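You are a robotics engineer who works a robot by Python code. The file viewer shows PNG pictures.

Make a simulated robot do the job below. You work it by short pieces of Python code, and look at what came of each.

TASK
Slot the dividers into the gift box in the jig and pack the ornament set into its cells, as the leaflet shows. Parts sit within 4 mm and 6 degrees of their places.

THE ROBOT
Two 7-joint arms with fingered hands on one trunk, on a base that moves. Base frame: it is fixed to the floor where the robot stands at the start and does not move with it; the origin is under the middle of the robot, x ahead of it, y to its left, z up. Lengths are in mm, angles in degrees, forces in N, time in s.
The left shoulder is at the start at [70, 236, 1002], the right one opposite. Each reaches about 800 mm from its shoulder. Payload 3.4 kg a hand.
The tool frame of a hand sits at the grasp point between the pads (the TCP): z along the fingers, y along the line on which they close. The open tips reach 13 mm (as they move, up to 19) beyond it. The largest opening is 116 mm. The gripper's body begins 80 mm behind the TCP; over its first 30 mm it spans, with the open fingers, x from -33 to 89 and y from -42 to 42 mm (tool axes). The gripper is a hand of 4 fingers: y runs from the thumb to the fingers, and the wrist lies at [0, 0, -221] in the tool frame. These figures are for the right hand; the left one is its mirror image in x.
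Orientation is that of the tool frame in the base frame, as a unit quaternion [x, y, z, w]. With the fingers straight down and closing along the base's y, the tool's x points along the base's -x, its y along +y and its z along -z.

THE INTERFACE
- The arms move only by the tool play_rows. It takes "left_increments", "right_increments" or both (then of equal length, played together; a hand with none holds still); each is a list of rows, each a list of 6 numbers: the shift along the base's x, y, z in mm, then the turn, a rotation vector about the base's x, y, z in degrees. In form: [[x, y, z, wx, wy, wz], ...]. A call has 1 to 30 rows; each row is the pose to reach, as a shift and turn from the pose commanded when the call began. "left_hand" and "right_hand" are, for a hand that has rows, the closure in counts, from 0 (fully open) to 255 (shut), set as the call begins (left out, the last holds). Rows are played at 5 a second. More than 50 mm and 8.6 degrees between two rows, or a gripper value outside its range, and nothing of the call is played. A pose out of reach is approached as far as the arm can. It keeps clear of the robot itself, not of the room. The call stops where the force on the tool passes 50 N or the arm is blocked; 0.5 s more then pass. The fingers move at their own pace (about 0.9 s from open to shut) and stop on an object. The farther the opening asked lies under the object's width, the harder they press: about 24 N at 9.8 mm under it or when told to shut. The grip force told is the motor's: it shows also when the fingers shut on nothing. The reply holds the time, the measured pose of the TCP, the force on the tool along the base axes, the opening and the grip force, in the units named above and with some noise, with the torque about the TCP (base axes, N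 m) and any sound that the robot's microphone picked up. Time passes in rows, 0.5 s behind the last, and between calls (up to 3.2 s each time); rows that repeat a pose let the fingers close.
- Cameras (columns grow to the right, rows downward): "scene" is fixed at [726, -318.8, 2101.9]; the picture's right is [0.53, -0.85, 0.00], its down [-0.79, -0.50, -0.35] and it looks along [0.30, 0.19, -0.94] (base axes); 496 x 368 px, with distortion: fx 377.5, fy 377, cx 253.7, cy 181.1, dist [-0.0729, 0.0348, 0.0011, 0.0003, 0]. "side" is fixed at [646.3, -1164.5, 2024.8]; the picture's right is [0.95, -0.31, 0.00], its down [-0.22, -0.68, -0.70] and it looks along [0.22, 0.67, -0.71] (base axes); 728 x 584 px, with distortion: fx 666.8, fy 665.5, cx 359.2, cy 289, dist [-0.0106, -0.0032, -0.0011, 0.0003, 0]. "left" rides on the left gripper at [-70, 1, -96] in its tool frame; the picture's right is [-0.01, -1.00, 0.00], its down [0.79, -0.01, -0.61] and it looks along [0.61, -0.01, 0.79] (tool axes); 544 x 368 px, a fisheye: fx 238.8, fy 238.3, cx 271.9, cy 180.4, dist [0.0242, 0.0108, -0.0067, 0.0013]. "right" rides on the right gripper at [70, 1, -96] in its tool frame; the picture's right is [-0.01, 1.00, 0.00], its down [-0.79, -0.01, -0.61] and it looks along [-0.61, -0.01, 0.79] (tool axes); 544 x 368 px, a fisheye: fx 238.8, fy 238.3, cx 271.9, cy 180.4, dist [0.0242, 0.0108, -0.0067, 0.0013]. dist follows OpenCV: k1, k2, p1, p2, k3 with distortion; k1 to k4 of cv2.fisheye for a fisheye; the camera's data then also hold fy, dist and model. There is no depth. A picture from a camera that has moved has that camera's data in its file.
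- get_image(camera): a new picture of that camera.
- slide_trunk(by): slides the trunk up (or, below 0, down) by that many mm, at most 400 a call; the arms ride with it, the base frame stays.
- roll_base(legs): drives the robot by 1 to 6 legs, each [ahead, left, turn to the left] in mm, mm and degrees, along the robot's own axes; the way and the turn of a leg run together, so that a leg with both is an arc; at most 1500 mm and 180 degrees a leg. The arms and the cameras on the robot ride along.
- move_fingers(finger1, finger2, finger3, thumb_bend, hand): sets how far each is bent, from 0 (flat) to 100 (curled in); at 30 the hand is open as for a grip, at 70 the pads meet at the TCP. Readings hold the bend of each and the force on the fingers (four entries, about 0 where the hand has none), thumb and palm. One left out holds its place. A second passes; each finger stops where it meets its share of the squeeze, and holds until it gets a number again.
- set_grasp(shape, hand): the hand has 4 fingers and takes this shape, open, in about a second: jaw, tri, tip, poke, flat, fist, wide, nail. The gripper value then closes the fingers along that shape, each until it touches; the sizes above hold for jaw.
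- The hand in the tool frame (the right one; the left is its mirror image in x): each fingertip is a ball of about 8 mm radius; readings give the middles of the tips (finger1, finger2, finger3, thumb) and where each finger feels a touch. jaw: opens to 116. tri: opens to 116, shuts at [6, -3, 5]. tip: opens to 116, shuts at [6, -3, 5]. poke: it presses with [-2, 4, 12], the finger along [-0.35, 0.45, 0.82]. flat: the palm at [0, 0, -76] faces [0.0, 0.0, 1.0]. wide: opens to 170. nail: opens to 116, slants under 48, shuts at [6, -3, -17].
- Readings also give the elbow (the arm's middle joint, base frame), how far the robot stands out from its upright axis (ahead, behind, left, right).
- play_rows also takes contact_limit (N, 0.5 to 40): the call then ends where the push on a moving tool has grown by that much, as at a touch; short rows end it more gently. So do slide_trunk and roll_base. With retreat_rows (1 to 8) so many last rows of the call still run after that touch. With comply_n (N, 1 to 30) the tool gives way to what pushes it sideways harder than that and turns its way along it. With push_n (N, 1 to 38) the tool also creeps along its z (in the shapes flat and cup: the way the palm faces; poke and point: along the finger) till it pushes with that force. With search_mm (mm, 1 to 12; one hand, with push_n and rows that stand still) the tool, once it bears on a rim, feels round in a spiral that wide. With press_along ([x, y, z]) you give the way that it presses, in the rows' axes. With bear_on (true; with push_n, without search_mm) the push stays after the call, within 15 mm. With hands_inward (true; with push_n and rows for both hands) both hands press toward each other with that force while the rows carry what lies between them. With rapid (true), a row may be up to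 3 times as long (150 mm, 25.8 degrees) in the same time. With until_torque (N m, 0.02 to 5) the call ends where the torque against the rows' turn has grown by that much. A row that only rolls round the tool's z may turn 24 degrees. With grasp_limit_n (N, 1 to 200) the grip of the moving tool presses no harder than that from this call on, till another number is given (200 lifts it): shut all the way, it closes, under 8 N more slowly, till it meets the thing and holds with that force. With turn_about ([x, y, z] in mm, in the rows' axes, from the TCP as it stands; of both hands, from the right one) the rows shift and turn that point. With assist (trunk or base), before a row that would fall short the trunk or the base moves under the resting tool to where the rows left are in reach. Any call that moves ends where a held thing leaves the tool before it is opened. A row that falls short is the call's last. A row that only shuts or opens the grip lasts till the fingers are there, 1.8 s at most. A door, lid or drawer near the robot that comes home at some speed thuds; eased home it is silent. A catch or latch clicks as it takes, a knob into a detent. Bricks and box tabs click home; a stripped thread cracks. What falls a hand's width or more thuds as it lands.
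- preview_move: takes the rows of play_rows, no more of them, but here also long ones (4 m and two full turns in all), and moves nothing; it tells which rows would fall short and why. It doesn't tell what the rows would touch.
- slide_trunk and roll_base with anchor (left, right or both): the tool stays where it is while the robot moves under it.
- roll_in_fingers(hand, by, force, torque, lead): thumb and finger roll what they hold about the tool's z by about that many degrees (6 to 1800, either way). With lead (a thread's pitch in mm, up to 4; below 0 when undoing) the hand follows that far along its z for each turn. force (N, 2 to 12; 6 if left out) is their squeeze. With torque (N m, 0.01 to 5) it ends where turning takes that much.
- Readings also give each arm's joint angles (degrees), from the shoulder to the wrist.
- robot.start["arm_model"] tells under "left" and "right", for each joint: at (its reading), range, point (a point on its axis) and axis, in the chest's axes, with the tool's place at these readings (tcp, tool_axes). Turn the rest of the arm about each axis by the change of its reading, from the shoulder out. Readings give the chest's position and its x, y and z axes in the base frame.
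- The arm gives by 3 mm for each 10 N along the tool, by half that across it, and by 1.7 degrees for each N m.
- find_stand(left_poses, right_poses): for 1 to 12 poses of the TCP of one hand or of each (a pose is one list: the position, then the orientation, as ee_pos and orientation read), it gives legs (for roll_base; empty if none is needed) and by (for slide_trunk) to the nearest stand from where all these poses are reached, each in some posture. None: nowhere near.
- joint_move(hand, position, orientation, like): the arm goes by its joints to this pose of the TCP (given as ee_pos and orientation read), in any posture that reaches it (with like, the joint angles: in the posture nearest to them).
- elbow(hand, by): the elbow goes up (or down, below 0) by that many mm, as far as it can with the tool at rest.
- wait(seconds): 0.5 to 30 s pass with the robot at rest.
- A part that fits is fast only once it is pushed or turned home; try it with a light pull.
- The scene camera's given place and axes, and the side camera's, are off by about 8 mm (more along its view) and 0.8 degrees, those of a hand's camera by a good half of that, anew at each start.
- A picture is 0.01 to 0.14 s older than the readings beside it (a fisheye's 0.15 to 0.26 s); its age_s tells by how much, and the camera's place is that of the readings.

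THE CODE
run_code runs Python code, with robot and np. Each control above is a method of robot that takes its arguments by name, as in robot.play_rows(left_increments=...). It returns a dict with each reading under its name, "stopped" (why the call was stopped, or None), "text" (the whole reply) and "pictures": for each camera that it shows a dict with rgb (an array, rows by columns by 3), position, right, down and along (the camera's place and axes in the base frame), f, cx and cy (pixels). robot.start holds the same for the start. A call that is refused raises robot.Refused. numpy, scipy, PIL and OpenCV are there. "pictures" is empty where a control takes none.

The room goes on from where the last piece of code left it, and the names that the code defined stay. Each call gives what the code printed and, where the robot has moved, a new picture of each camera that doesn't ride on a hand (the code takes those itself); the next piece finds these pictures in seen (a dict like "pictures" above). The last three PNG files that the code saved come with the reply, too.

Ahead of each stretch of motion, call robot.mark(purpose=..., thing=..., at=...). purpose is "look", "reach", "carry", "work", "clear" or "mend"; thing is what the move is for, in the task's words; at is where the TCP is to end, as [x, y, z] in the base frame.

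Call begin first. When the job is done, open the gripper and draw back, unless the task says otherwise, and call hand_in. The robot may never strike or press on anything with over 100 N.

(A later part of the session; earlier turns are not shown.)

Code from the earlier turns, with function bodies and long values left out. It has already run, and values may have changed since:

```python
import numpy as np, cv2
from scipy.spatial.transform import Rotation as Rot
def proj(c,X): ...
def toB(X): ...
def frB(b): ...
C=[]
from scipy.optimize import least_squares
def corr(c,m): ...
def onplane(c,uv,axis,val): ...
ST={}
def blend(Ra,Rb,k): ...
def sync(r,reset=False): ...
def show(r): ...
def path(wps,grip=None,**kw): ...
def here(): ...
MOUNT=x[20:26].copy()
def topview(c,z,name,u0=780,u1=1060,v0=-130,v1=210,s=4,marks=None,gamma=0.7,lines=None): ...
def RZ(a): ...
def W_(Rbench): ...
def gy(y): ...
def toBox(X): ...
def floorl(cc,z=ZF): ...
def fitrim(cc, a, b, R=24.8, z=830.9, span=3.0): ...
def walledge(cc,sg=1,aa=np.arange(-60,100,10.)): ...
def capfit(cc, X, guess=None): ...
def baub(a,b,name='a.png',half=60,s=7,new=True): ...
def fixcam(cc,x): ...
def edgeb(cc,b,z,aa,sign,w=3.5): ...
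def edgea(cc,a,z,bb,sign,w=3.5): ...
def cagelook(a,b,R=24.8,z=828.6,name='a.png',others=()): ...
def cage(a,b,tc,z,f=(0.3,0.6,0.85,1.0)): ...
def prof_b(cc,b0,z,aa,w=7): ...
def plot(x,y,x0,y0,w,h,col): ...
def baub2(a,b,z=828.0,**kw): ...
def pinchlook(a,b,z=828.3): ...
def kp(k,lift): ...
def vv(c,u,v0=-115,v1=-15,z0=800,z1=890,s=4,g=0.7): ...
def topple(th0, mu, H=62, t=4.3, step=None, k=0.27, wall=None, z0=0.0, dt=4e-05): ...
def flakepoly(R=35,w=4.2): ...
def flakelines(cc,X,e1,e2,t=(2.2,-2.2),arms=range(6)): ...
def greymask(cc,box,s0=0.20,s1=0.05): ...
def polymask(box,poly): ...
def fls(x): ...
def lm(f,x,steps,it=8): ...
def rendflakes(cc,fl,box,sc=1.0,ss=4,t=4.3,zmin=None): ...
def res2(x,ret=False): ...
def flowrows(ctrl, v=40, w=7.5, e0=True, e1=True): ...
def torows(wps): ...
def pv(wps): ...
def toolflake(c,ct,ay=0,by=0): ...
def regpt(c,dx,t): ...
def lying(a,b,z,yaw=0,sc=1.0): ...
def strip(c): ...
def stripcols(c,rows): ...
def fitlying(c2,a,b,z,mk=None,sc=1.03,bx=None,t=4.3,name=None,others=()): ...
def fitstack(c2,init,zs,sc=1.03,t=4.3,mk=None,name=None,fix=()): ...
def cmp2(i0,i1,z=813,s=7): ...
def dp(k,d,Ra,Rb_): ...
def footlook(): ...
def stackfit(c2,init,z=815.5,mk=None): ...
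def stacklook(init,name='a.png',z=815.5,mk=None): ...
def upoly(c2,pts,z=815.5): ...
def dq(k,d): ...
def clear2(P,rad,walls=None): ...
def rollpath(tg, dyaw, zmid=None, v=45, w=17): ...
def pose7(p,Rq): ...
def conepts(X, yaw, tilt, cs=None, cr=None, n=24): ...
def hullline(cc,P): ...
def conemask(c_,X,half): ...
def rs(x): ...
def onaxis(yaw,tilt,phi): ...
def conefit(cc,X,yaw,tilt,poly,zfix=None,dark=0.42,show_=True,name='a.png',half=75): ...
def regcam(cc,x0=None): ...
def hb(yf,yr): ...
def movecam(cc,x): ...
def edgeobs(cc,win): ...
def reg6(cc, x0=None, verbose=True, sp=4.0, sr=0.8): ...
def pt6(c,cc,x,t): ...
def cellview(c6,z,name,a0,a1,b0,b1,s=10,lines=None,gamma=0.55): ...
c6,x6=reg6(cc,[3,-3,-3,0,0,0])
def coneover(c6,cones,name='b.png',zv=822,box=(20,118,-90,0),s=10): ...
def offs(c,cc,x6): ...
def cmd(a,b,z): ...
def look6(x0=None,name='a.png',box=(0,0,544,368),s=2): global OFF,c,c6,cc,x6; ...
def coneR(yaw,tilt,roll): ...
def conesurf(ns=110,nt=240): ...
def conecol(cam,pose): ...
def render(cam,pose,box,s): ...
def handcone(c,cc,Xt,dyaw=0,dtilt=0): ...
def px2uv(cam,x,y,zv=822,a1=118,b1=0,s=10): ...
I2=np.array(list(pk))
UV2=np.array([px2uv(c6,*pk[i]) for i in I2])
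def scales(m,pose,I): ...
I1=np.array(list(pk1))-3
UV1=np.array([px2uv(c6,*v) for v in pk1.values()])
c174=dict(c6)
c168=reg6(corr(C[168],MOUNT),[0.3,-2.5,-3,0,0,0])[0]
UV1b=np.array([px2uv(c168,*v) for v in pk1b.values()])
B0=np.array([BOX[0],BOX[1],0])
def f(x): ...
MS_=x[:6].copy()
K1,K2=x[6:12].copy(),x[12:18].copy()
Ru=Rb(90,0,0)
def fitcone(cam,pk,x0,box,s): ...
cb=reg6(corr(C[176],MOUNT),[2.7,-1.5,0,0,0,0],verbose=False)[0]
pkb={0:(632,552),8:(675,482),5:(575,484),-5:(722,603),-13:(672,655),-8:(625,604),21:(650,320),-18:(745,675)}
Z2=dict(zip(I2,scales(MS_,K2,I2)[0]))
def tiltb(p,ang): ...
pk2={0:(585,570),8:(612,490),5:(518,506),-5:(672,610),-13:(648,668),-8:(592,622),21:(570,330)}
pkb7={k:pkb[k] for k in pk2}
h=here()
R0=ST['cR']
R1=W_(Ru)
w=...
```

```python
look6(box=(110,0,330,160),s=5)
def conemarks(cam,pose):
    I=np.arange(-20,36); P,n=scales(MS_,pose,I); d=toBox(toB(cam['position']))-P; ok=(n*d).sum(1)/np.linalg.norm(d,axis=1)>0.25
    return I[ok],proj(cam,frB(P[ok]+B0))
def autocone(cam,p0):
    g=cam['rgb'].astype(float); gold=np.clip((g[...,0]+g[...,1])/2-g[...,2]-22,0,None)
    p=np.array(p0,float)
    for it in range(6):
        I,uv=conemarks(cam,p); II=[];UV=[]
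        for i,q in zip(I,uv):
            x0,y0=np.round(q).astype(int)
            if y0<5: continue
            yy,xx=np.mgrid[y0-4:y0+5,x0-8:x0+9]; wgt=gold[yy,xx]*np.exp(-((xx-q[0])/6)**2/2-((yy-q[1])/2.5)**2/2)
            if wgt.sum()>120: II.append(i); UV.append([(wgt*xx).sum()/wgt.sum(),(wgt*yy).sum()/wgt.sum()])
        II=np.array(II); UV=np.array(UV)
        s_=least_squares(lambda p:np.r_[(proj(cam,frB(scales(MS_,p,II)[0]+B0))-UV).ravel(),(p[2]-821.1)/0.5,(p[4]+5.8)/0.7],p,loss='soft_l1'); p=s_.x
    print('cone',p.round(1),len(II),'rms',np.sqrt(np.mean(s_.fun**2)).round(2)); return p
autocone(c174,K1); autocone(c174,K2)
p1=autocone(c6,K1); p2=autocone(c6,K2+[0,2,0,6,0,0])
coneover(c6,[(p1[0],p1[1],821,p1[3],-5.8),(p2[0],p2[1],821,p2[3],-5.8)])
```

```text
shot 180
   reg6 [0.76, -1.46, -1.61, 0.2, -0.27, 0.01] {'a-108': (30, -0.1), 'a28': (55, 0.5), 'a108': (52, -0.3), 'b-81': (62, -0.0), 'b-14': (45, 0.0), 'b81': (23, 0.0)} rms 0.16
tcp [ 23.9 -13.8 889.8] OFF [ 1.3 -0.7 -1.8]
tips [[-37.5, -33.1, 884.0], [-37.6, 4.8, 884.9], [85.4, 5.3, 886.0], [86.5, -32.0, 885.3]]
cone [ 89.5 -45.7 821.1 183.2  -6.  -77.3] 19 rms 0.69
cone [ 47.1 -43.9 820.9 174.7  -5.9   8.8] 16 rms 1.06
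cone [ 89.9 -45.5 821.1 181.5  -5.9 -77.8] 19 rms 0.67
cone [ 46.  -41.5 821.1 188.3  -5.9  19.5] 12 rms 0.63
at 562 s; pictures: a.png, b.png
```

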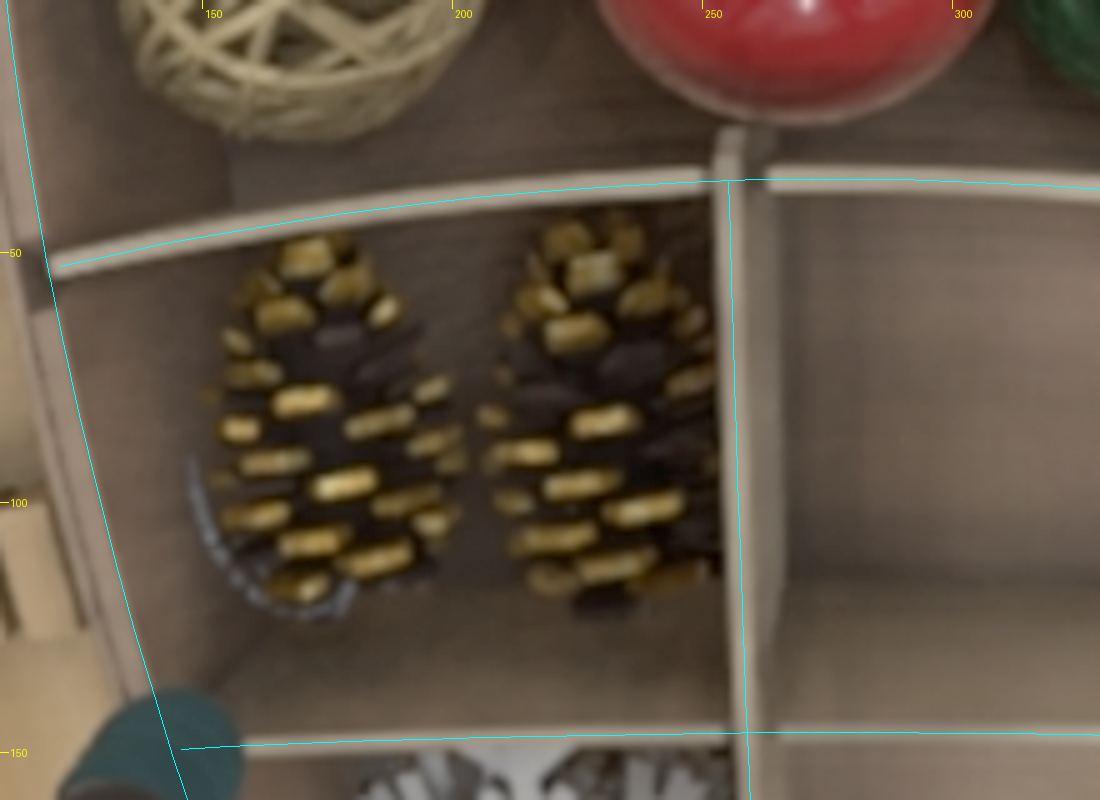

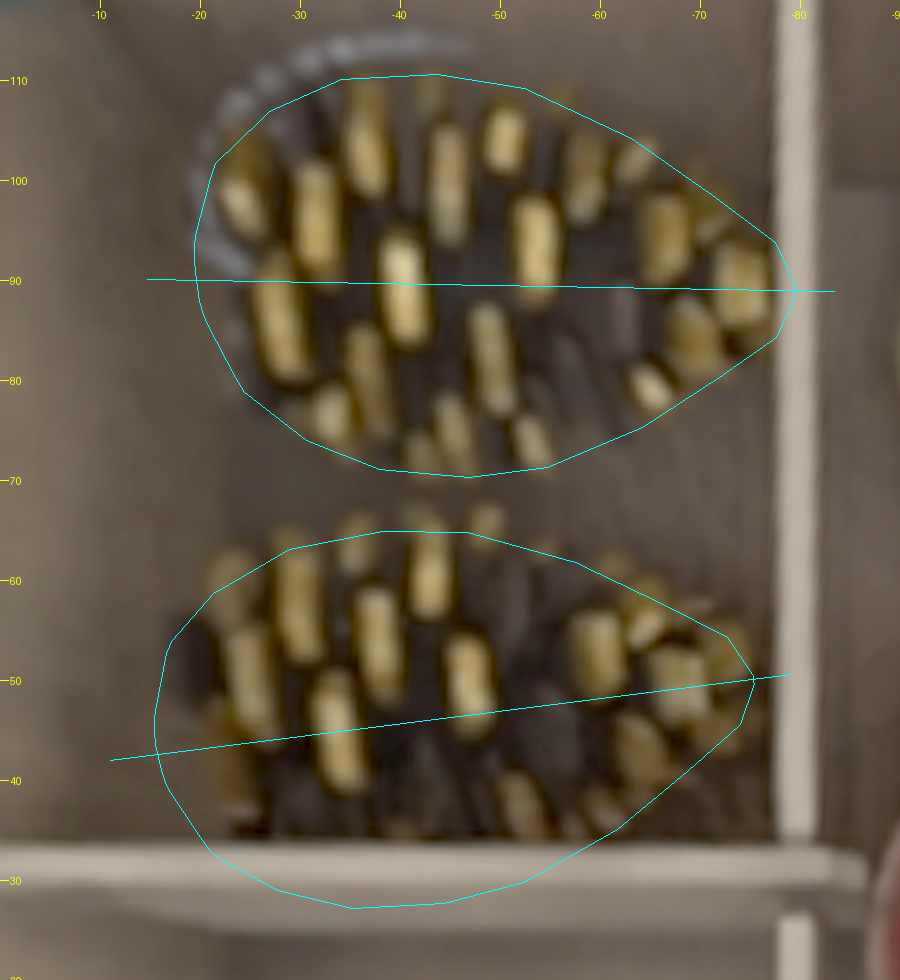

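```python
c180=dict(c6)
pkn={-13:(250,680),-5:(337,730),-8:(298,608),0:(380,645),8:(470,685),5:(430,580),-3:(355,545),10:(487,520),21:(597,652),26:(645,625),29:(680,685),24:(640,755),11:(522,805),-16:(232,590),-18:(230,750)}
In=np.array(list(pkn)); UVn=np.array([px2uv(c180,*v) for v in pkn.values()])
pk1c={0:(405,290),8:(495,360),13:(537,248),5:(449,188),-5:(370,385),-8:(317,218),-13:(278,315),-3:(367,148),3:(453,428),10:(505,140),18:(587,178),11:(532,445),26:(665,238),24:(650,385),29:(695,340),34:(740,285),31:(712,225),23:(635,160),-16:(243,190),2:(430,90),-10:(335,412),-2:(420,462)}
UV1c=np.array([px2uv(c180,*v) for v in pk1c.values()])
ct=corr(C[170],MOUNT)
pkt={-13:(550,622),-5:(608,552),-8:(467,567),0:(516,508),8:(558,424),5:(418,437),-3:(392,492),21:(520,257),26:(460,190),29:(553,150),24:(632,198),11:(693,348),34:(510,80),-18:(628,628),16:(690,235)}
It=np.array(list(pkt)); UVt=np.array([[190+x/7-.5,90+y/7-.5] for x,y in pkt.values()])
pkt.pop(16); It=It[:-1]; UVt=UVt[:-1]
ALL=sorted(set(I1)|set(I2)|set(In)|set(It)); ix={i:k for k,i in enumerate(ALL)}
def sc2(m,dev,pose,I):
    a,b,z,yaw,tilt,th=pose; t=I/25.; d=dev[[ix[i] for i in I]]
    s=m[0]*t+m[1]*t**2+d[:,0]; r_=m[2]+m[3]*t+m[4]*t**2+m[5]*t**3+d[:,1]; an=np.radians(th-137.508*I*1.0)+d[:,2]/15
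    ax=RZ(yaw).apply([0,np.cos(np.radians(tilt)),np.sin(np.radians(tilt))]); e1=RZ(yaw).apply([-1,0,0]); e2=np.cross(RZ(yaw).apply([1,0,0]),ax)
    return np.array([a,b,z])+s[:,None]*ax+r_[:,None]*(np.cos(an)[:,None]*e2+np.sin(an)[:,None]*e1)
def f(x):
    m=x[:6]; ps=x[6:36].reshape(5,6); dev=x[36:].reshape(-1,3); e=[]
    for cam,k,I,UV,o_ in ((c174,0,I1,UV1,B0),(c168,0,I1,UV1b,B0),(c180,1,I1,UV1c,B0),(c174,2,I2,UV2,B0),(c180,3,In,UVn,B0),(ct,4,It,UVt,0)):
        e.append((proj(cam,frB(sc2(m,dev,ps[k],I)+o_))-UV).ravel()/0.5)
    return np.r_[np.concatenate(e),dev.ravel()/0.7,(ps[0,2]-820.5)/1.5,(ps[1:4,2]-ps[0,2])/0.3,(ps[4,2]-821.5)/2,(ps[1:,4]-ps[0,4])/0.5,(ps[3,5]-ps[2,5])/6,(ps[1,5]-ps[0,5])/2]
x0=np.r_[MS_,K1,K1,K2,K2+[0,3,0,10,0,0],[1078.7,-851,822,2.3,-5,0],np.zeros(3*len(ALL))]
s=least_squares(f,x0,loss='soft_l1'); print(s.x[:6].round(1)); print(s.x[6:36].reshape(5,6).round(1),np.sqrt(np.mean(s.fun**2)))
print(np.sqrt(np.diag(np.linalg.inv(s.jac.T@s.jac)))[6:36].reshape(5,6).round(1))
CONEFIT=s.x.copy()
```

```text
[22.9 -0.1 15.9  0.6 -7.3 -0. ]
[[  89.5  -45.8  821.8  183.    -6.5  -76.8]
 [  89.6  -45.4  821.8  181.8   -6.6  -76.8]
 [  48.   -44.3  821.7  173.6   -6.4    5.4]
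 [  49.2  -41.2  821.7  184.9   -6.4    5.4]
 [1078.  -850.2  826.     4.9   -6.6    9.4]] 0.6927978257772164
[[0.4 0.3 0.7 0.7 0.8 2.1]
 [0.5 0.3 0.8 0.8 0.9 2.2]
 [0.4 0.3 0.8 0.7 0.9 2.1]
 [0.5 0.3 0.8 0.7 0.9 2.4]
 [0.5 0.8 1.1 0.8 0.9 2.3]]
at 562 s; pictures: none, as the robot has not moved
```

```python
def f2(x): 
    ps=x[6:36].reshape(5,6); return np.r_[f(x),(ps[4,5]-ps[3,5])/0.5,(ps[2,5]-ps[3,5])/0.5]
s=least_squares(f2,CONEFIT,loss='soft_l1'); print(s.x[6:36].reshape(5,6).round(1),np.sqrt(np.mean(s.fun**2)))
Cov=np.linalg.inv(s.jac.T@s.jac); i,j=6+3*6+3,6+4*6+3; print('diff sd',np.sqrt(Cov[i,i]+Cov[j,j]-2*Cov[i,j]))
# the tray's own direction in the same pictures
for k in (169,170):
    ck=corr(C[k],MOUNT); topview(ck,805,'a.png' if k==169 else 'b.png',960,1260,-920,-700,4,gamma=0.7)
```

```text
[[  89.6  -45.8  821.8  182.9   -6.6  -77.4]
 [  89.7  -45.4  821.8  181.7   -6.7  -77.4]
 [  47.8  -44.2  821.8  173.7   -6.5    6.8]
 [  49.   -41.2  821.8  185.1   -6.6    6.9]
 [1077.5 -850.4  825.7    4.3   -6.7    7.2]] 0.7117103233583285
diff sd 0.6441213366131603
at 562 s; pictures: a.png, b.png
```

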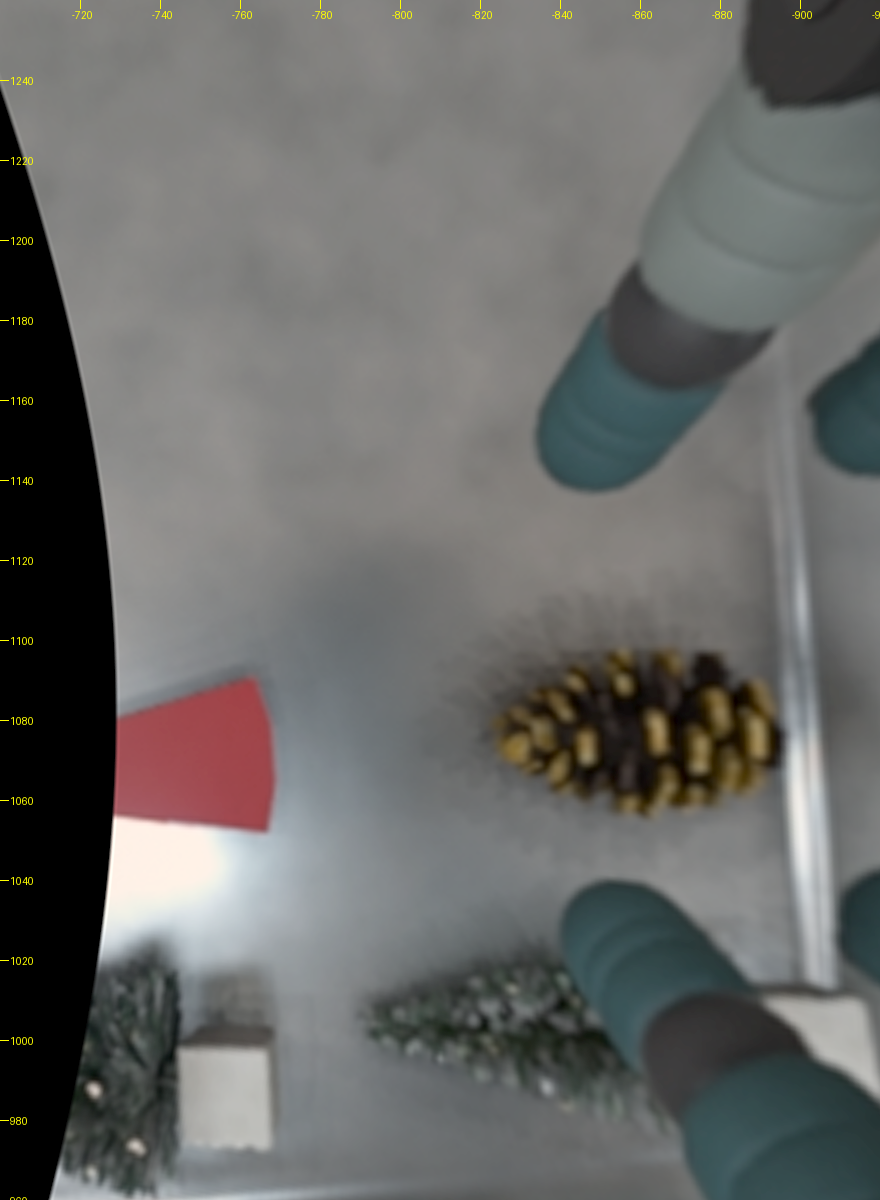

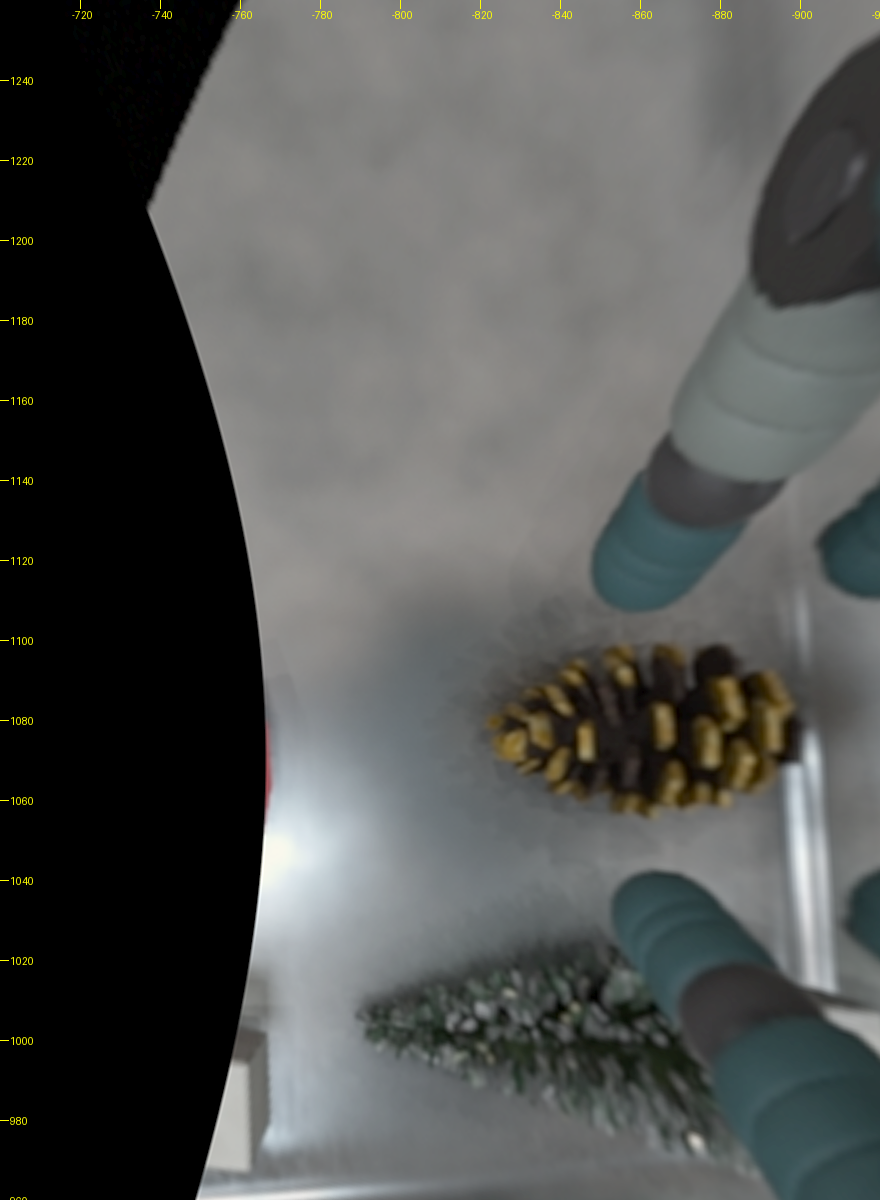

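```python
Rt6=Rot.from_rotvec([np.radians(5),0,0])*Ru
robot.mark(purpose='mend',thing='pine cone',at=frB(cmd(6,-46,833)).tolist())
w=flowrows([(cmd(9,-43,886),W_(Rt6)),(cmd(6.2,-46.3,869),W_(Rt6))],v=18,w=6); print(len(w))
r=path(w); print({k:v for k,v in r.items() if 'bend' in k})
```

```text
5
t 563.0 stop None | est [921.4  -4.1 870.8] [89.99, 0.08, 4.98] meas [921.4  -3.6 870.9] F [-0.1 -0.2 -0.4] M [-0.03, -0.0, -0.03] gap 107.6 grip 0.1 ff [0.0, 0.1, 0.0, 0.0, 0.1, 0.0]
   tips [[19.2, 61.5, 5.4], [-18.7, 61.5, 4.6], [-19.0, -61.5, 4.2], [18.3, -62.5, 4.9]] q [35.5, 78.6, -40.5, 118.3, 80.5, -85.5, -99.6] chest 1141.5 base [394.8 -58.5] 45.3
{'left_bend': [30.0, 30.0, 30.0, 30.0], 'right_bend': [33.0, 33.0, 33.0, 33.0]}
at 563 s; pictures: scene, side
```

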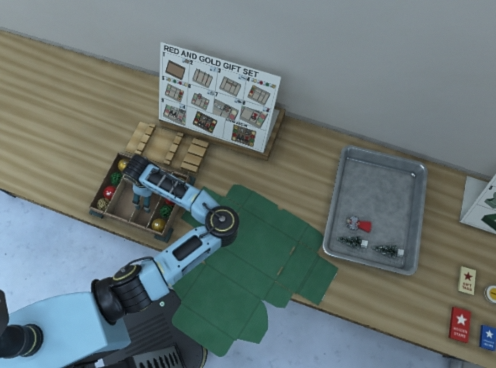

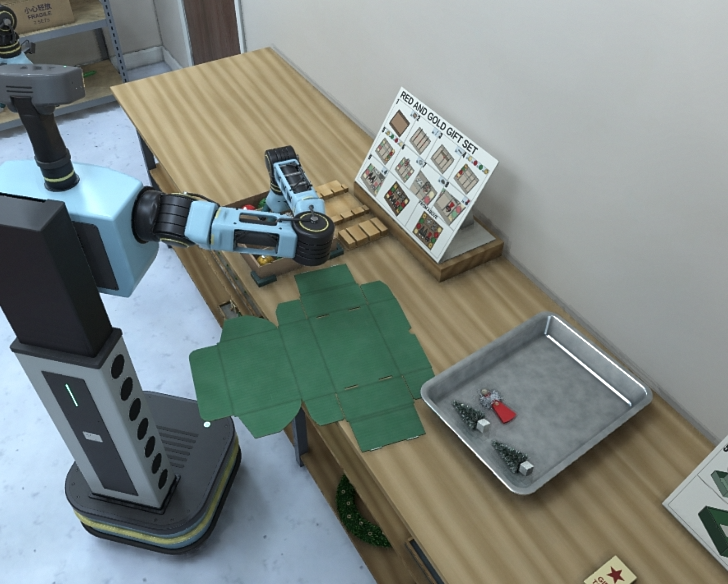

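```python
look6()
```

```text
shot 181
   reg6 [1.83, 0.08, 0.24, -0.16, -0.38, 0.07] {'a-108': (27, -0.1), 'a28': (57, 0.6), 'a108': (43, -0.3), 'b-81': (61, -0.1), 'b-14': (27, 0.0), 'b81': (6, 0.0)} rms 0.23
tcp [  7.2 -44.8 870.9] OFF [2.3 0.4 0.1]
tips [[-54.3, -63.5, 863.4], [-54.3, -25.8, 867.4], [68.7, -25.4, 868.8], [69.7, -62.5, 865.0]]
at 563 s; pictures: a.png
```

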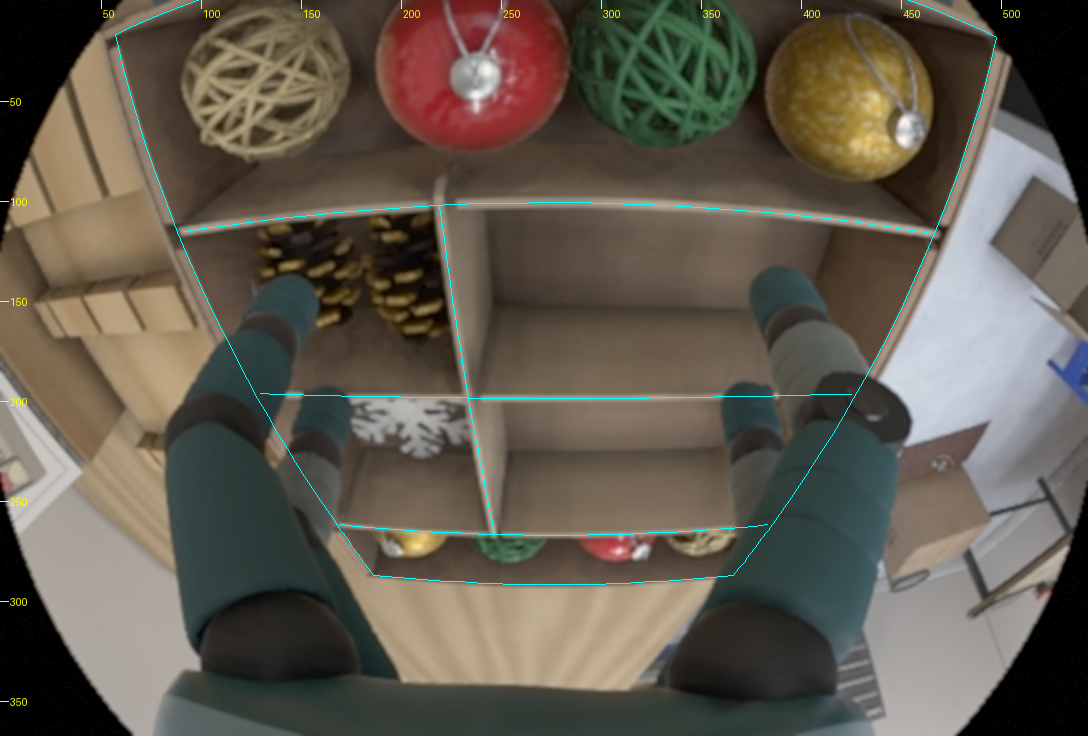

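```python
r=path([(cmd(6.7,-45.8,866),W_(Rt6)),(cmd(6.4,-46.0,857),W_(Rt6)),(cmd(6.3,-46.0,847),W_(Rt6)),(cmd(6.3,-46.0,839),W_(Rt6)),(cmd(6.3,-46.0,834.5),W_(Rt6)),(cmd(6.3,-46.0,832.5),W_(Rt6))])
```

```text
t 564.5 stop None | est [920.8  -5.2 832.9] [89.97, 0.04, 4.98] meas [920.8  -4.9 833.1] F [ 0.   0.5 -0.2] M [0.03, 0.02, -0.05] gap 107.6 grip 0.0 ff [0.1, 0.1, 0.1, 0.0, 0.0, 0.1]
   tips [[19.2, 61.5, 5.4], [-18.7, 61.5, 4.6], [-19.0, -61.5, 4.2], [18.3, -62.5, 4.9]] q [31.7, 77.6, -43.1, 116.7, 76.5, -80.2, -100.0] chest 1141.5 base [394.8 -58.5] 45.3
at 565 s; pictures: scene, side
```

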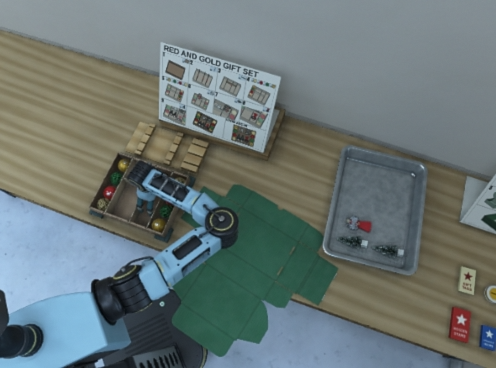

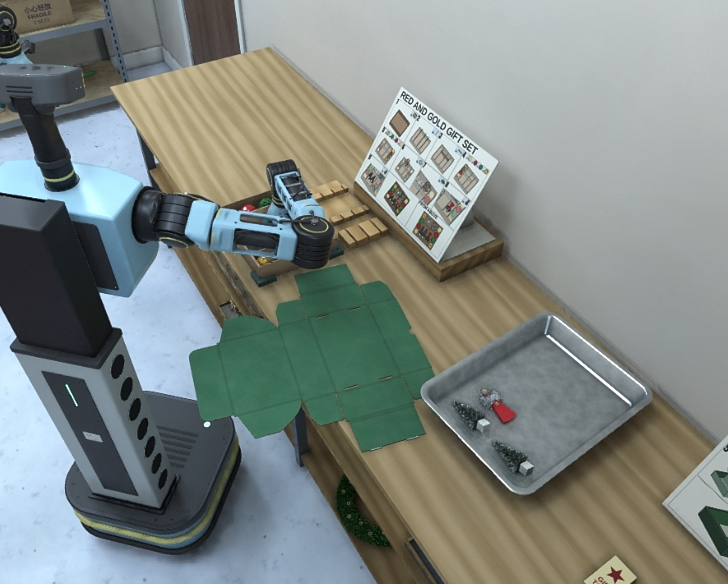

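```python
look6(box=(80,100,280,260),s=6); cb=dict(c6)
```

```text
shot 182
   reg6 [2.34, -1.79, -1.66, 0.25, -0.11, 0.22] {'a-108': (22, -0.0), 'a28': (57, 0.6), 'a108': (16, -0.5), 'b-81': (52, -0.4), 'b-14': (32, 0.5)} rms 0.2
tcp [  6.4 -47.1 831.6] OFF [ 2.3 -1.  -1. ]
tips [[-55.1, -65.9, 824.3], [-55.2, -28.2, 828.6], [67.8, -27.6, 829.3], [68.9, -64.6, 825.2]]
at 565 s; pictures: a.png
```

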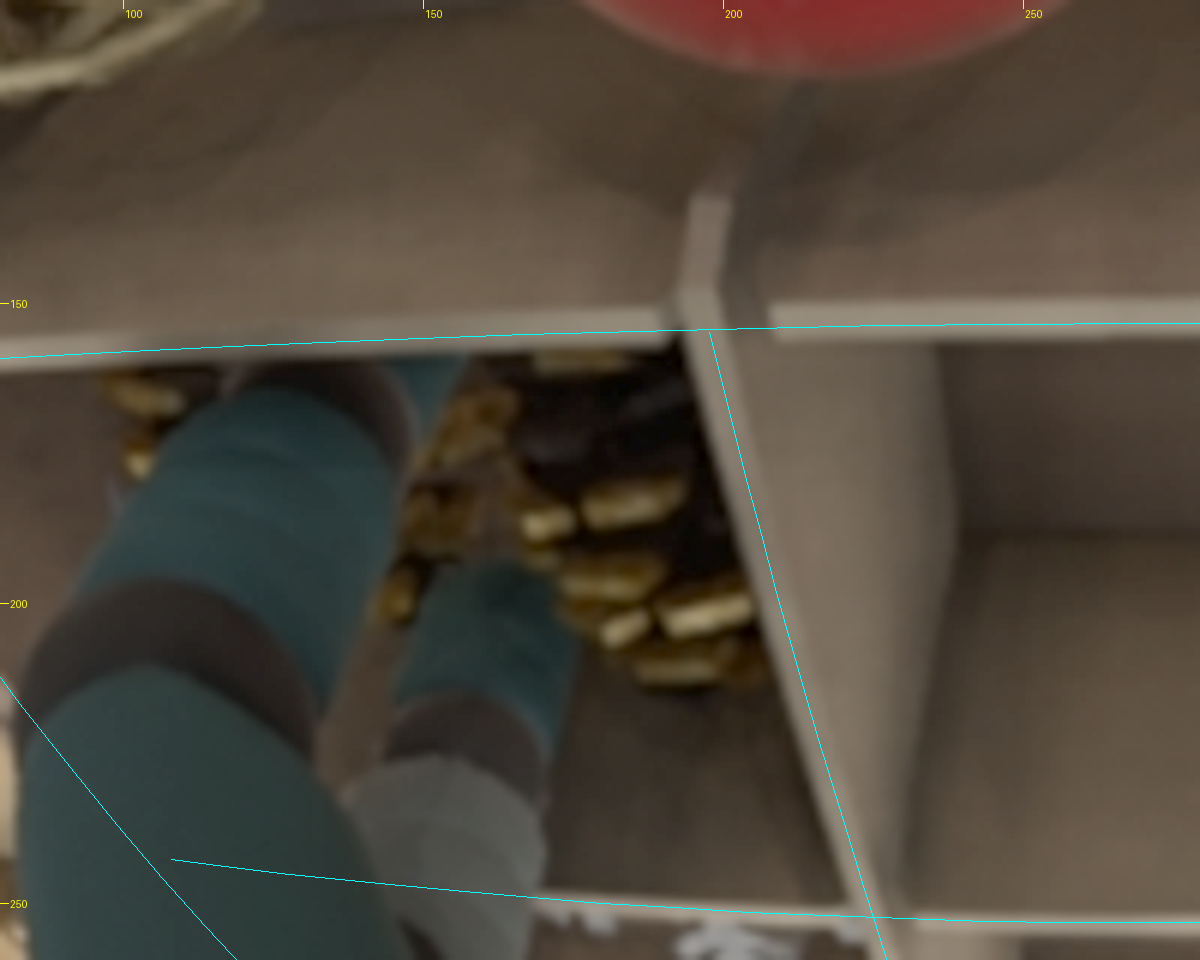

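```python
r=robot.move_fingers(thumb_bend=35.2,hand='right'); sync(r); show(r); print(r['right_bend'])
```

```text
t 565.4 stop None | est [920.7  -5.1 833. ] [89.97, 0.05, 4.97] meas [920.8  -4.9 833.1] F [ 0.3 -0.8  0.4] M [-0.0, -0.02, 0.02] gap 106.0 grip 0.2 ff [0.0, 0.1, 0.0, 0.1, 0.0, 0.0]
   tips [[19.2, 61.5, 5.4], [-18.7, 61.5, 4.6], [-19.0, -61.5, 4.2], [17.5, -58.9, 5.0]] q [31.7, 77.6, -43.1, 116.7, 76.5, -80.2, -100.0] chest 1141.5 base [394.8 -58.5] 45.3
[33.0, 33.0, 33.0, 35.0]
at 565 s; pictures: scene, side
```

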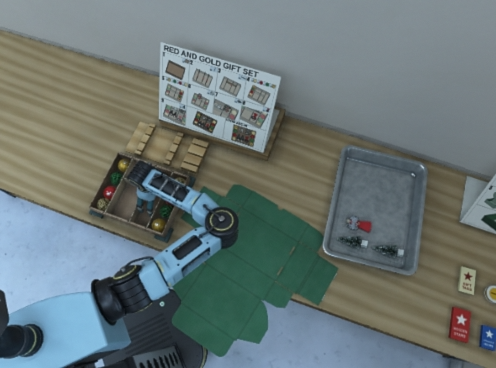

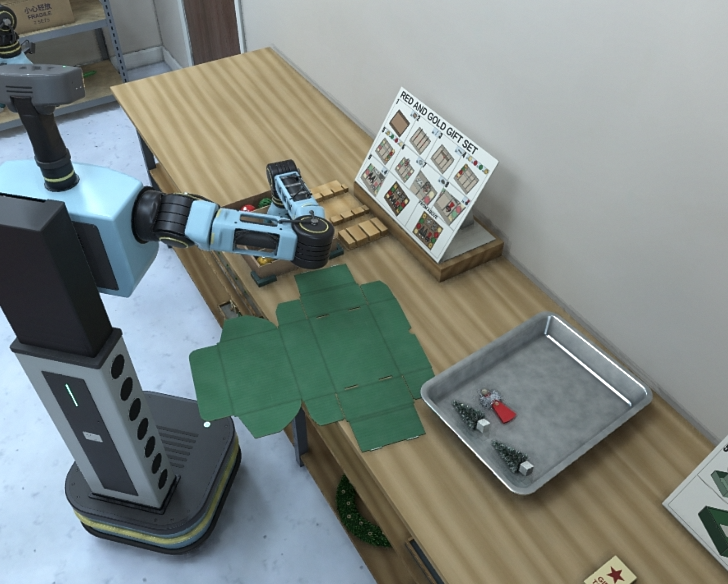

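```python
look6(box=(80,100,280,260),s=6)
def track(ca,cb_,pts,Z):
    A=ca['rgb'].astype(np.float32).mean(2); B=cb_['rgb'].astype(np.float32).mean(2); S=6
    A=cv2.resize(A,None,fx=S,fy=S,interpolation=cv2.INTER_CUBIC); B=cv2.resize(B,None,fx=S,fy=S,interpolation=cv2.INTER_CUBIC); Q0=[];Q1=[]
    for k,(x,y) in pts.items():
        X,Y=int(80*S+x),int(100*S+y); T=A[Y-20:Y+21,X-42:X+43]; m=cv2.matchTemplate(B[Y-45:Y+46,X-75:X+76],T,cv2.TM_CCOEFF_NORMED); j,i=np.unravel_index(m.argmax(),m.shape); dx_,dy_=i-33,j-25
        q0=toBox(onplane(ca,[X/S-.5,Y/S-.5],2,Z[k][2])); q1=toBox(onplane(ca,[(X+dx_)/S-.5,(Y+dy_)/S-.5],2,Z[k][2])); print(k,q0.round(1),(q1-q0).round(2),m.max().round(2)); Q0.append(q0[:2]); Q1.append(q1[:2])
    Q0=np.array(Q0)-np.mean(Q0,0); Q1=np.array(Q1)-np.mean(Q1,0); print('turn',np.degrees(np.arctan2((Q0[:,0]*Q1[:,1]-Q0[:,1]*Q1[:,0]).sum(),(Q0*Q1).sum())).round(1))
PT={0:(612,582),8:(632,505),5:(548,523),-5:(705,613),-13:(682,670),-8:(625,627),21:(580,365)}
track(cb,c6,PT,Z2)
```

```text
shot 183
   reg6 [1.98, -1.51, -2.55, 0.09, -0.23, 0.12] {'a-108': (21, -0.1), 'a28': (57, 0.6), 'a108': (16, -0.3), 'b-81': (52, -0.1), 'b-14': (31, 0.1)} rms 0.27
tcp [  6.3 -47.  830.6] OFF [ 2.2 -1.1 -2.2]
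tips [[-55.1, -65.7, 823.2], [-55.2, -28.1, 827.3], [67.8, -27.6, 828.4], [65.3, -63.9, 824.3]]
0 [ 50.8 -41.9 837. ] [-0.1  1.1  0. ] 0.98
8 [ 47.4 -49.4 835. ] [-0.5  1.2  0. ] 0.99
5 [ 57.2 -45.5 833.2] [-0.4  0.9  0. ] 0.99
-5 [ 43.8 -36.2 835.3] [-0.2  1.5  0. ] 0.99
-13 [ 47.7 -28.8 835.9] [-0.   1.5  0. ] 0.98
-8 [ 52.  -34.4 835.6] [-0.1  1.3  0. ] 0.98
21 [ 50.5 -60.9 830.2] [-0.4  0.6  0. ] 0.96
turn -1.0
at 565 s; pictures: a.png
```

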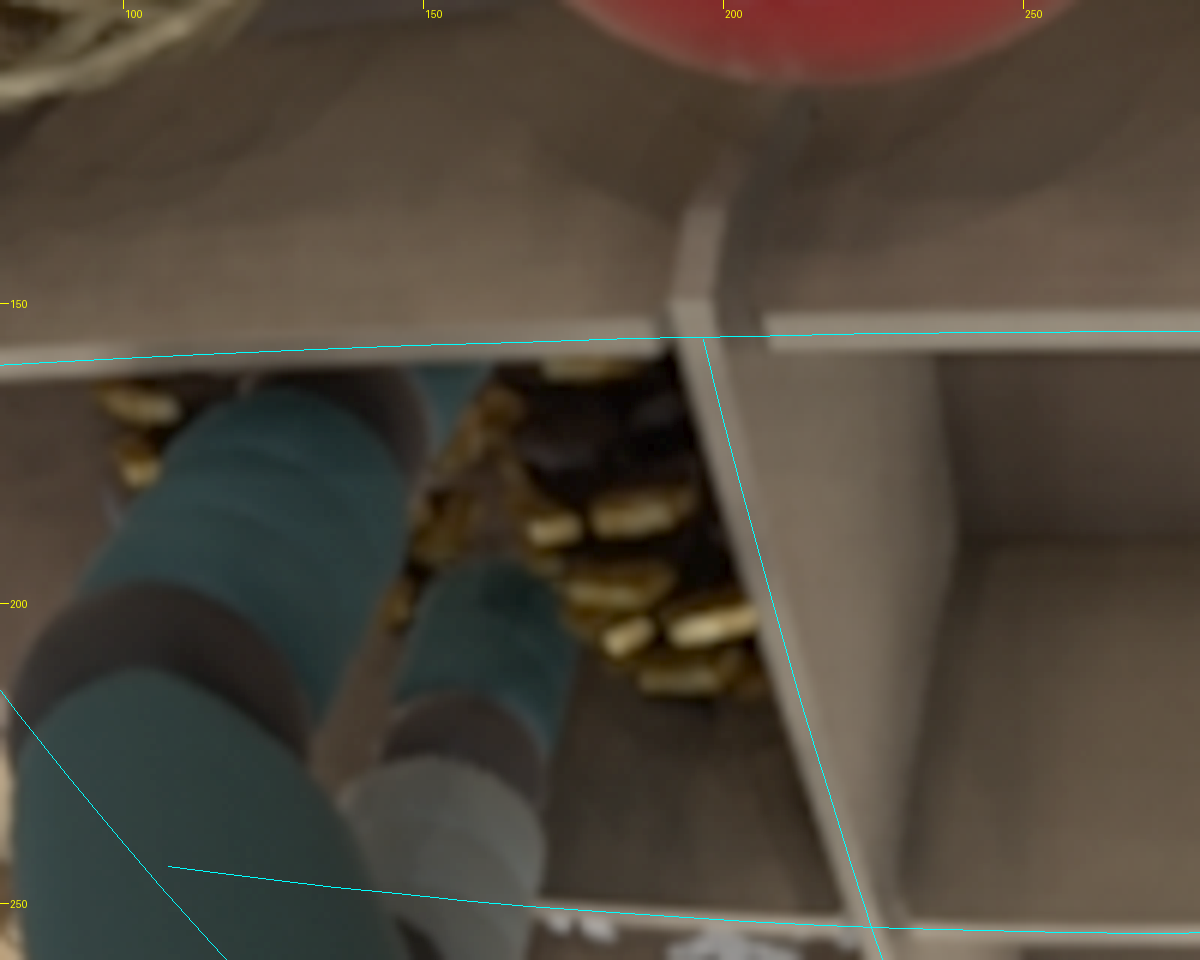

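```python
r=robot.move_fingers(thumb_bend=36.6,hand='right'); sync(r); show(r); print(r['right_bend'])
```

```text
t 566.3 stop None | est [920.7  -5.  833. ] [89.97, 0.06, 4.97] meas [920.8  -4.9 833.1] F [-0.4  0.4  0. ] M [-0.01, -0.03, 0.0] gap 104.2 grip 0.1 ff [0.0, 0.0, 0.0, 0.0, 0.0, 0.1]
   tips [[19.2, 61.5, 5.4], [-18.7, 61.5, 4.6], [-19.0, -61.5, 4.2], [17.4, -56.9, 5.4]] q [31.7, 77.6, -43.1, 116.7, 76.5, -80.2, -100.0] chest 1141.5 base [394.8 -58.5] 45.3
[33.0, 33.0, 33.0, 36.0]
at 567 s; pictures: scene, side
```

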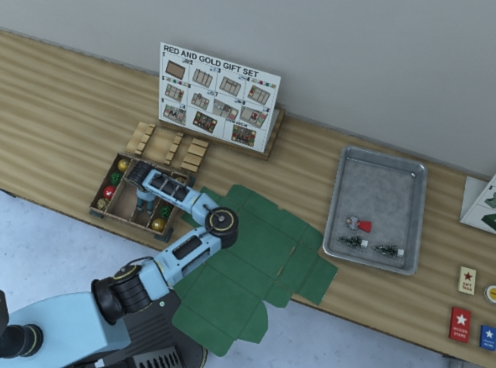

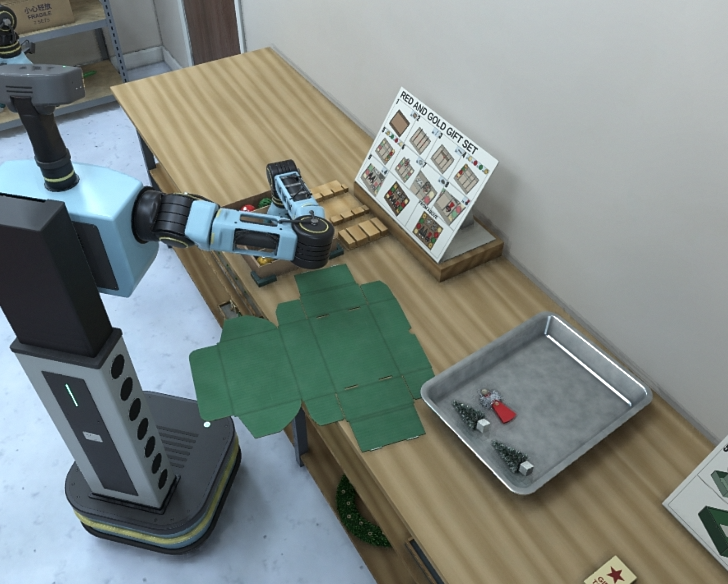

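```python
look6(box=(80,100,280,260),s=6)
def track(ca,cb_,pts,Z):
    A=ca['rgb'].astype(np.float32).mean(2); B=cb_['rgb'].astype(np.float32).mean(2); S=6
    A=cv2.resize(A,None,fx=S,fy=S,interpolation=cv2.INTER_CUBIC); B=cv2.resize(B,None,fx=S,fy=S,interpolation=cv2.INTER_CUBIC); Q0=[];Q1=[]
    for k,(x,y) in pts.items():
        X,Y=int(80*S+x),int(100*S+y); T=A[Y-20:Y+21,X-42:X+43]; m=cv2.matchTemplate(B[Y-45:Y+46,X-85:X+86],T,cv2.TM_CCOEFF_NORMED); j,i=np.unravel_index(m.argmax(),m.shape); dx_,dy_=i-43,j-25
        q0=toBox(onplane(ca,[X/S-.5,Y/S-.5],2,Z[k][2])); q1=toBox(onplane(cb_,[(X+dx_)/S-.5,(Y+dy_)/S-.5],2,Z[k][2])); print(k,q0.round(1),(q1-q0).round(2),m.max().round(2)); Q0.append(q0[:2]); Q1.append(q1[:2])
    Q0=np.array(Q0)-np.mean(Q0,0); Q1=np.array(Q1)-np.mean(Q1,0); print('turn',np.degrees(np.arctan2((Q0[:,0]*Q1[:,1]-Q0[:,1]*Q1[:,0]).sum(),(Q0*Q1).sum())).round(1))
track(cb,c6,PT,Z2)
```

```text
shot 184
   reg6 [2.28, -1.76, -2.68, 0.19, -0.15, 0.21] {'a-108': (21, -0.1), 'a28': (57, 0.7), 'a108': (16, -0.4), 'b-81': (53, -0.2), 'b-14': (31, 0.3)} rms 0.27
tcp [  6.4 -47.  830.6] OFF [ 2.2 -1.3 -2.3]
tips [[-55.1, -65.8, 823.3], [-55.2, -28.1, 827.5], [67.8, -27.5, 828.4], [63.3, -63.7, 823.9]]
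0 [ 50.8 -41.9 837. ] [-2.3  0.7  0. ] 0.91
8 [ 47.4 -49.4 835. ] [-2.5  1.1  0. ] 0.97
5 [ 57.2 -45.5 833.2] [-2.4 -0.   0. ] 0.96
-5 [ 43.8 -36.2 835.3] [-1.2  1.7  0. ] 0.96
-13 [ 47.7 -28.8 835.9] [-0.6  0.9  0. ] 0.95
-8 [ 52.  -34.4 835.6] [-1.1  0.5  0. ] 0.98
21 [ 50.5 -60.9 830.2] [-3.1  0.3  0. ] 0.96
turn -5.0
at 568 s; pictures: a.png
```

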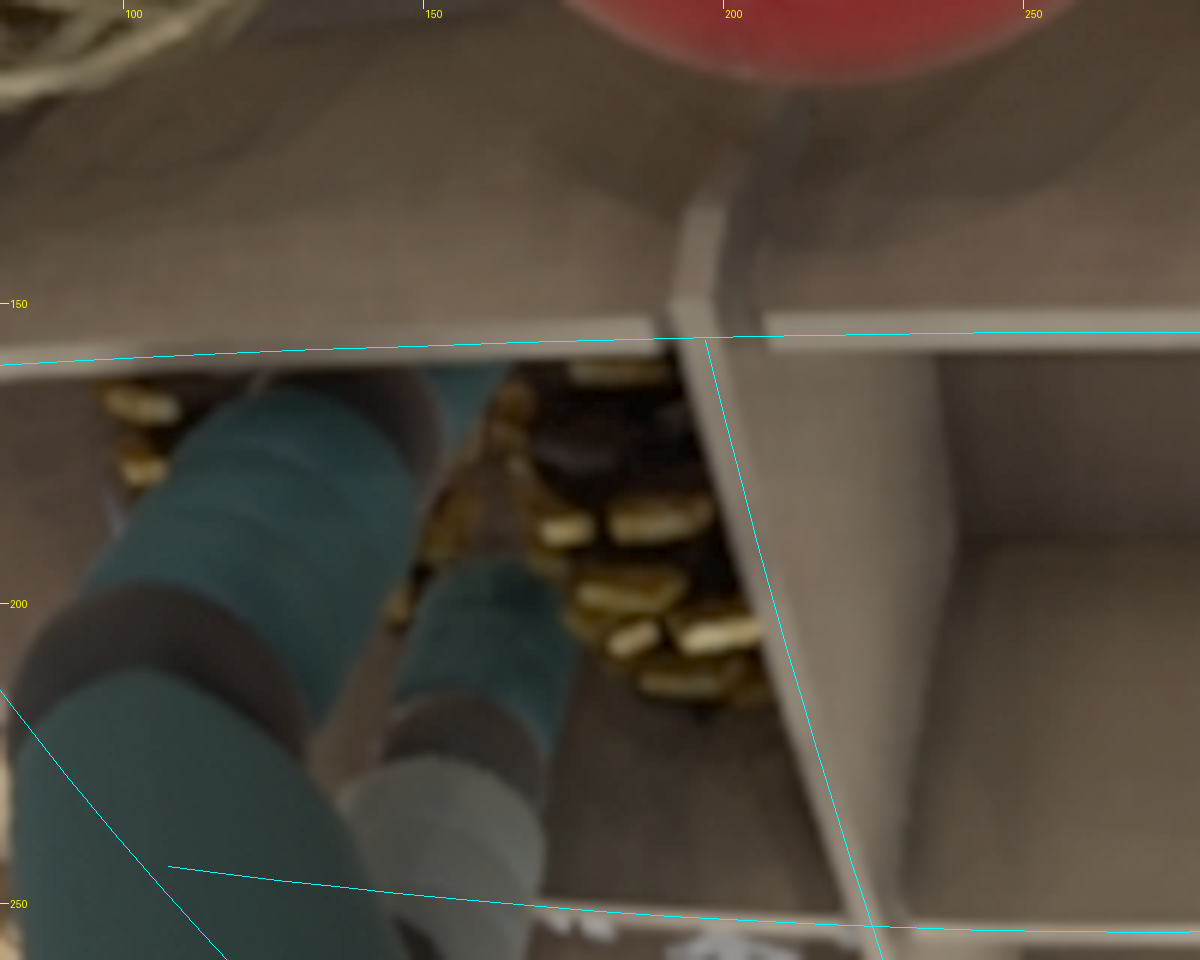

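```python
h=here(); R0=ST['cR']; R1=W_(Ru)
tg=cmd(47.6-61.7,-46.8,853.5)
robot.mark(purpose='mend',thing='pine cone',at=frB(tg+[0,-3,-4]).tolist())
w=[(h+[0.3,0,2],R0),(h+[0.4,0,9],R0),(h+[-1,0,19],blend(R0,R1,0.3)),(h+(tg-h)*[0.45,0.5,0]+[0,0,25],blend(R0,R1,0.7)),(h+(tg-h)*[0.85,1,0]+[0,0,25],R1),(tg,R1)]
r=path(w,grip=gy(62))
```

```text
t 569.4 stop None | est [899.9  -6.1 856. ] [89.98, -0.06, -0.07] meas [899.8  -6.5 856.1] F [-0.2  0.1 -0.3] M [-0.02, -0.01, -0.02] gap 107.9 grip 0.0 ff [0.0, 0.1, 0.1, 0.0, 0.0, 0.1]
   tips [[19.2, 61.5, 5.4], [-18.7, 61.5, 4.6], [-19.0, -61.5, 4.2], [17.7, -62.5, 5.0]] q [35.7, 74.5, -42.7, 120.1, 76.2, -91.2, -94.9] chest 1141.5 base [394.8 -58.5] 45.3
at 569 s; pictures: scene, side
```

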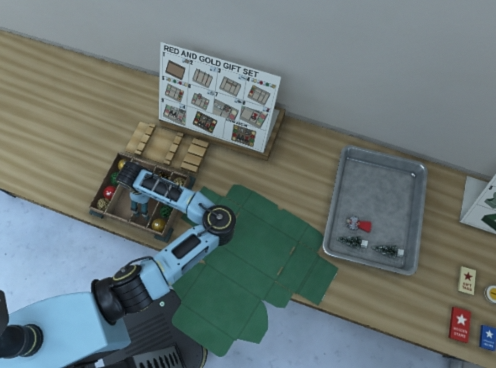

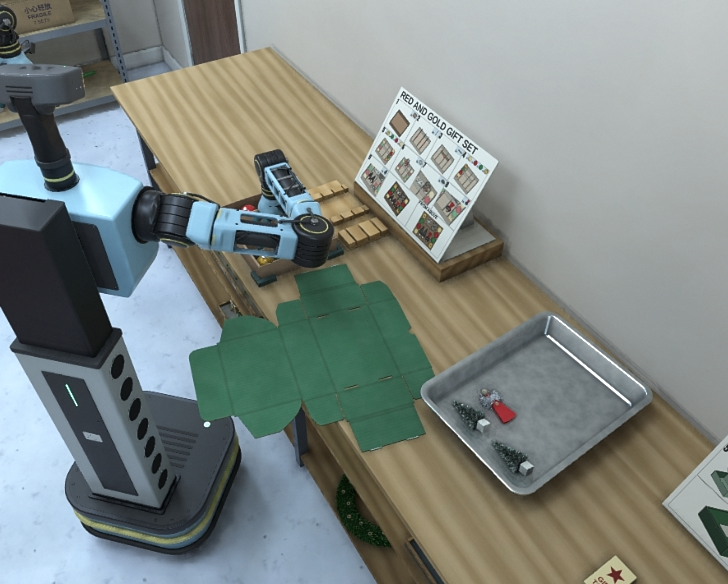

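```python
look6(box=(80,100,280,260),s=6); cb2=dict(c6)
```

```text
shot 185
   reg6 [1.88, -0.69, -0.94, -0.08, -0.4, 0.04] {'a-108': (23, -0.1), 'a28': (53, 0.5), 'a108': (26, -0.3), 'b-81': (65, 0.0), 'b-14': (35, -0.1), 'b81': (6, 0.1)} rms 0.21
tcp [-14.2 -47.4 855. ] OFF [ 2.3 -1.4 -0.9]
tips [[-75.7, -66.6, 849.3], [-75.7, -28.7, 850.0], [47.3, -28.4, 851.1], [48.3, -65.1, 850.4]]
at 569 s; pictures: a.png
```

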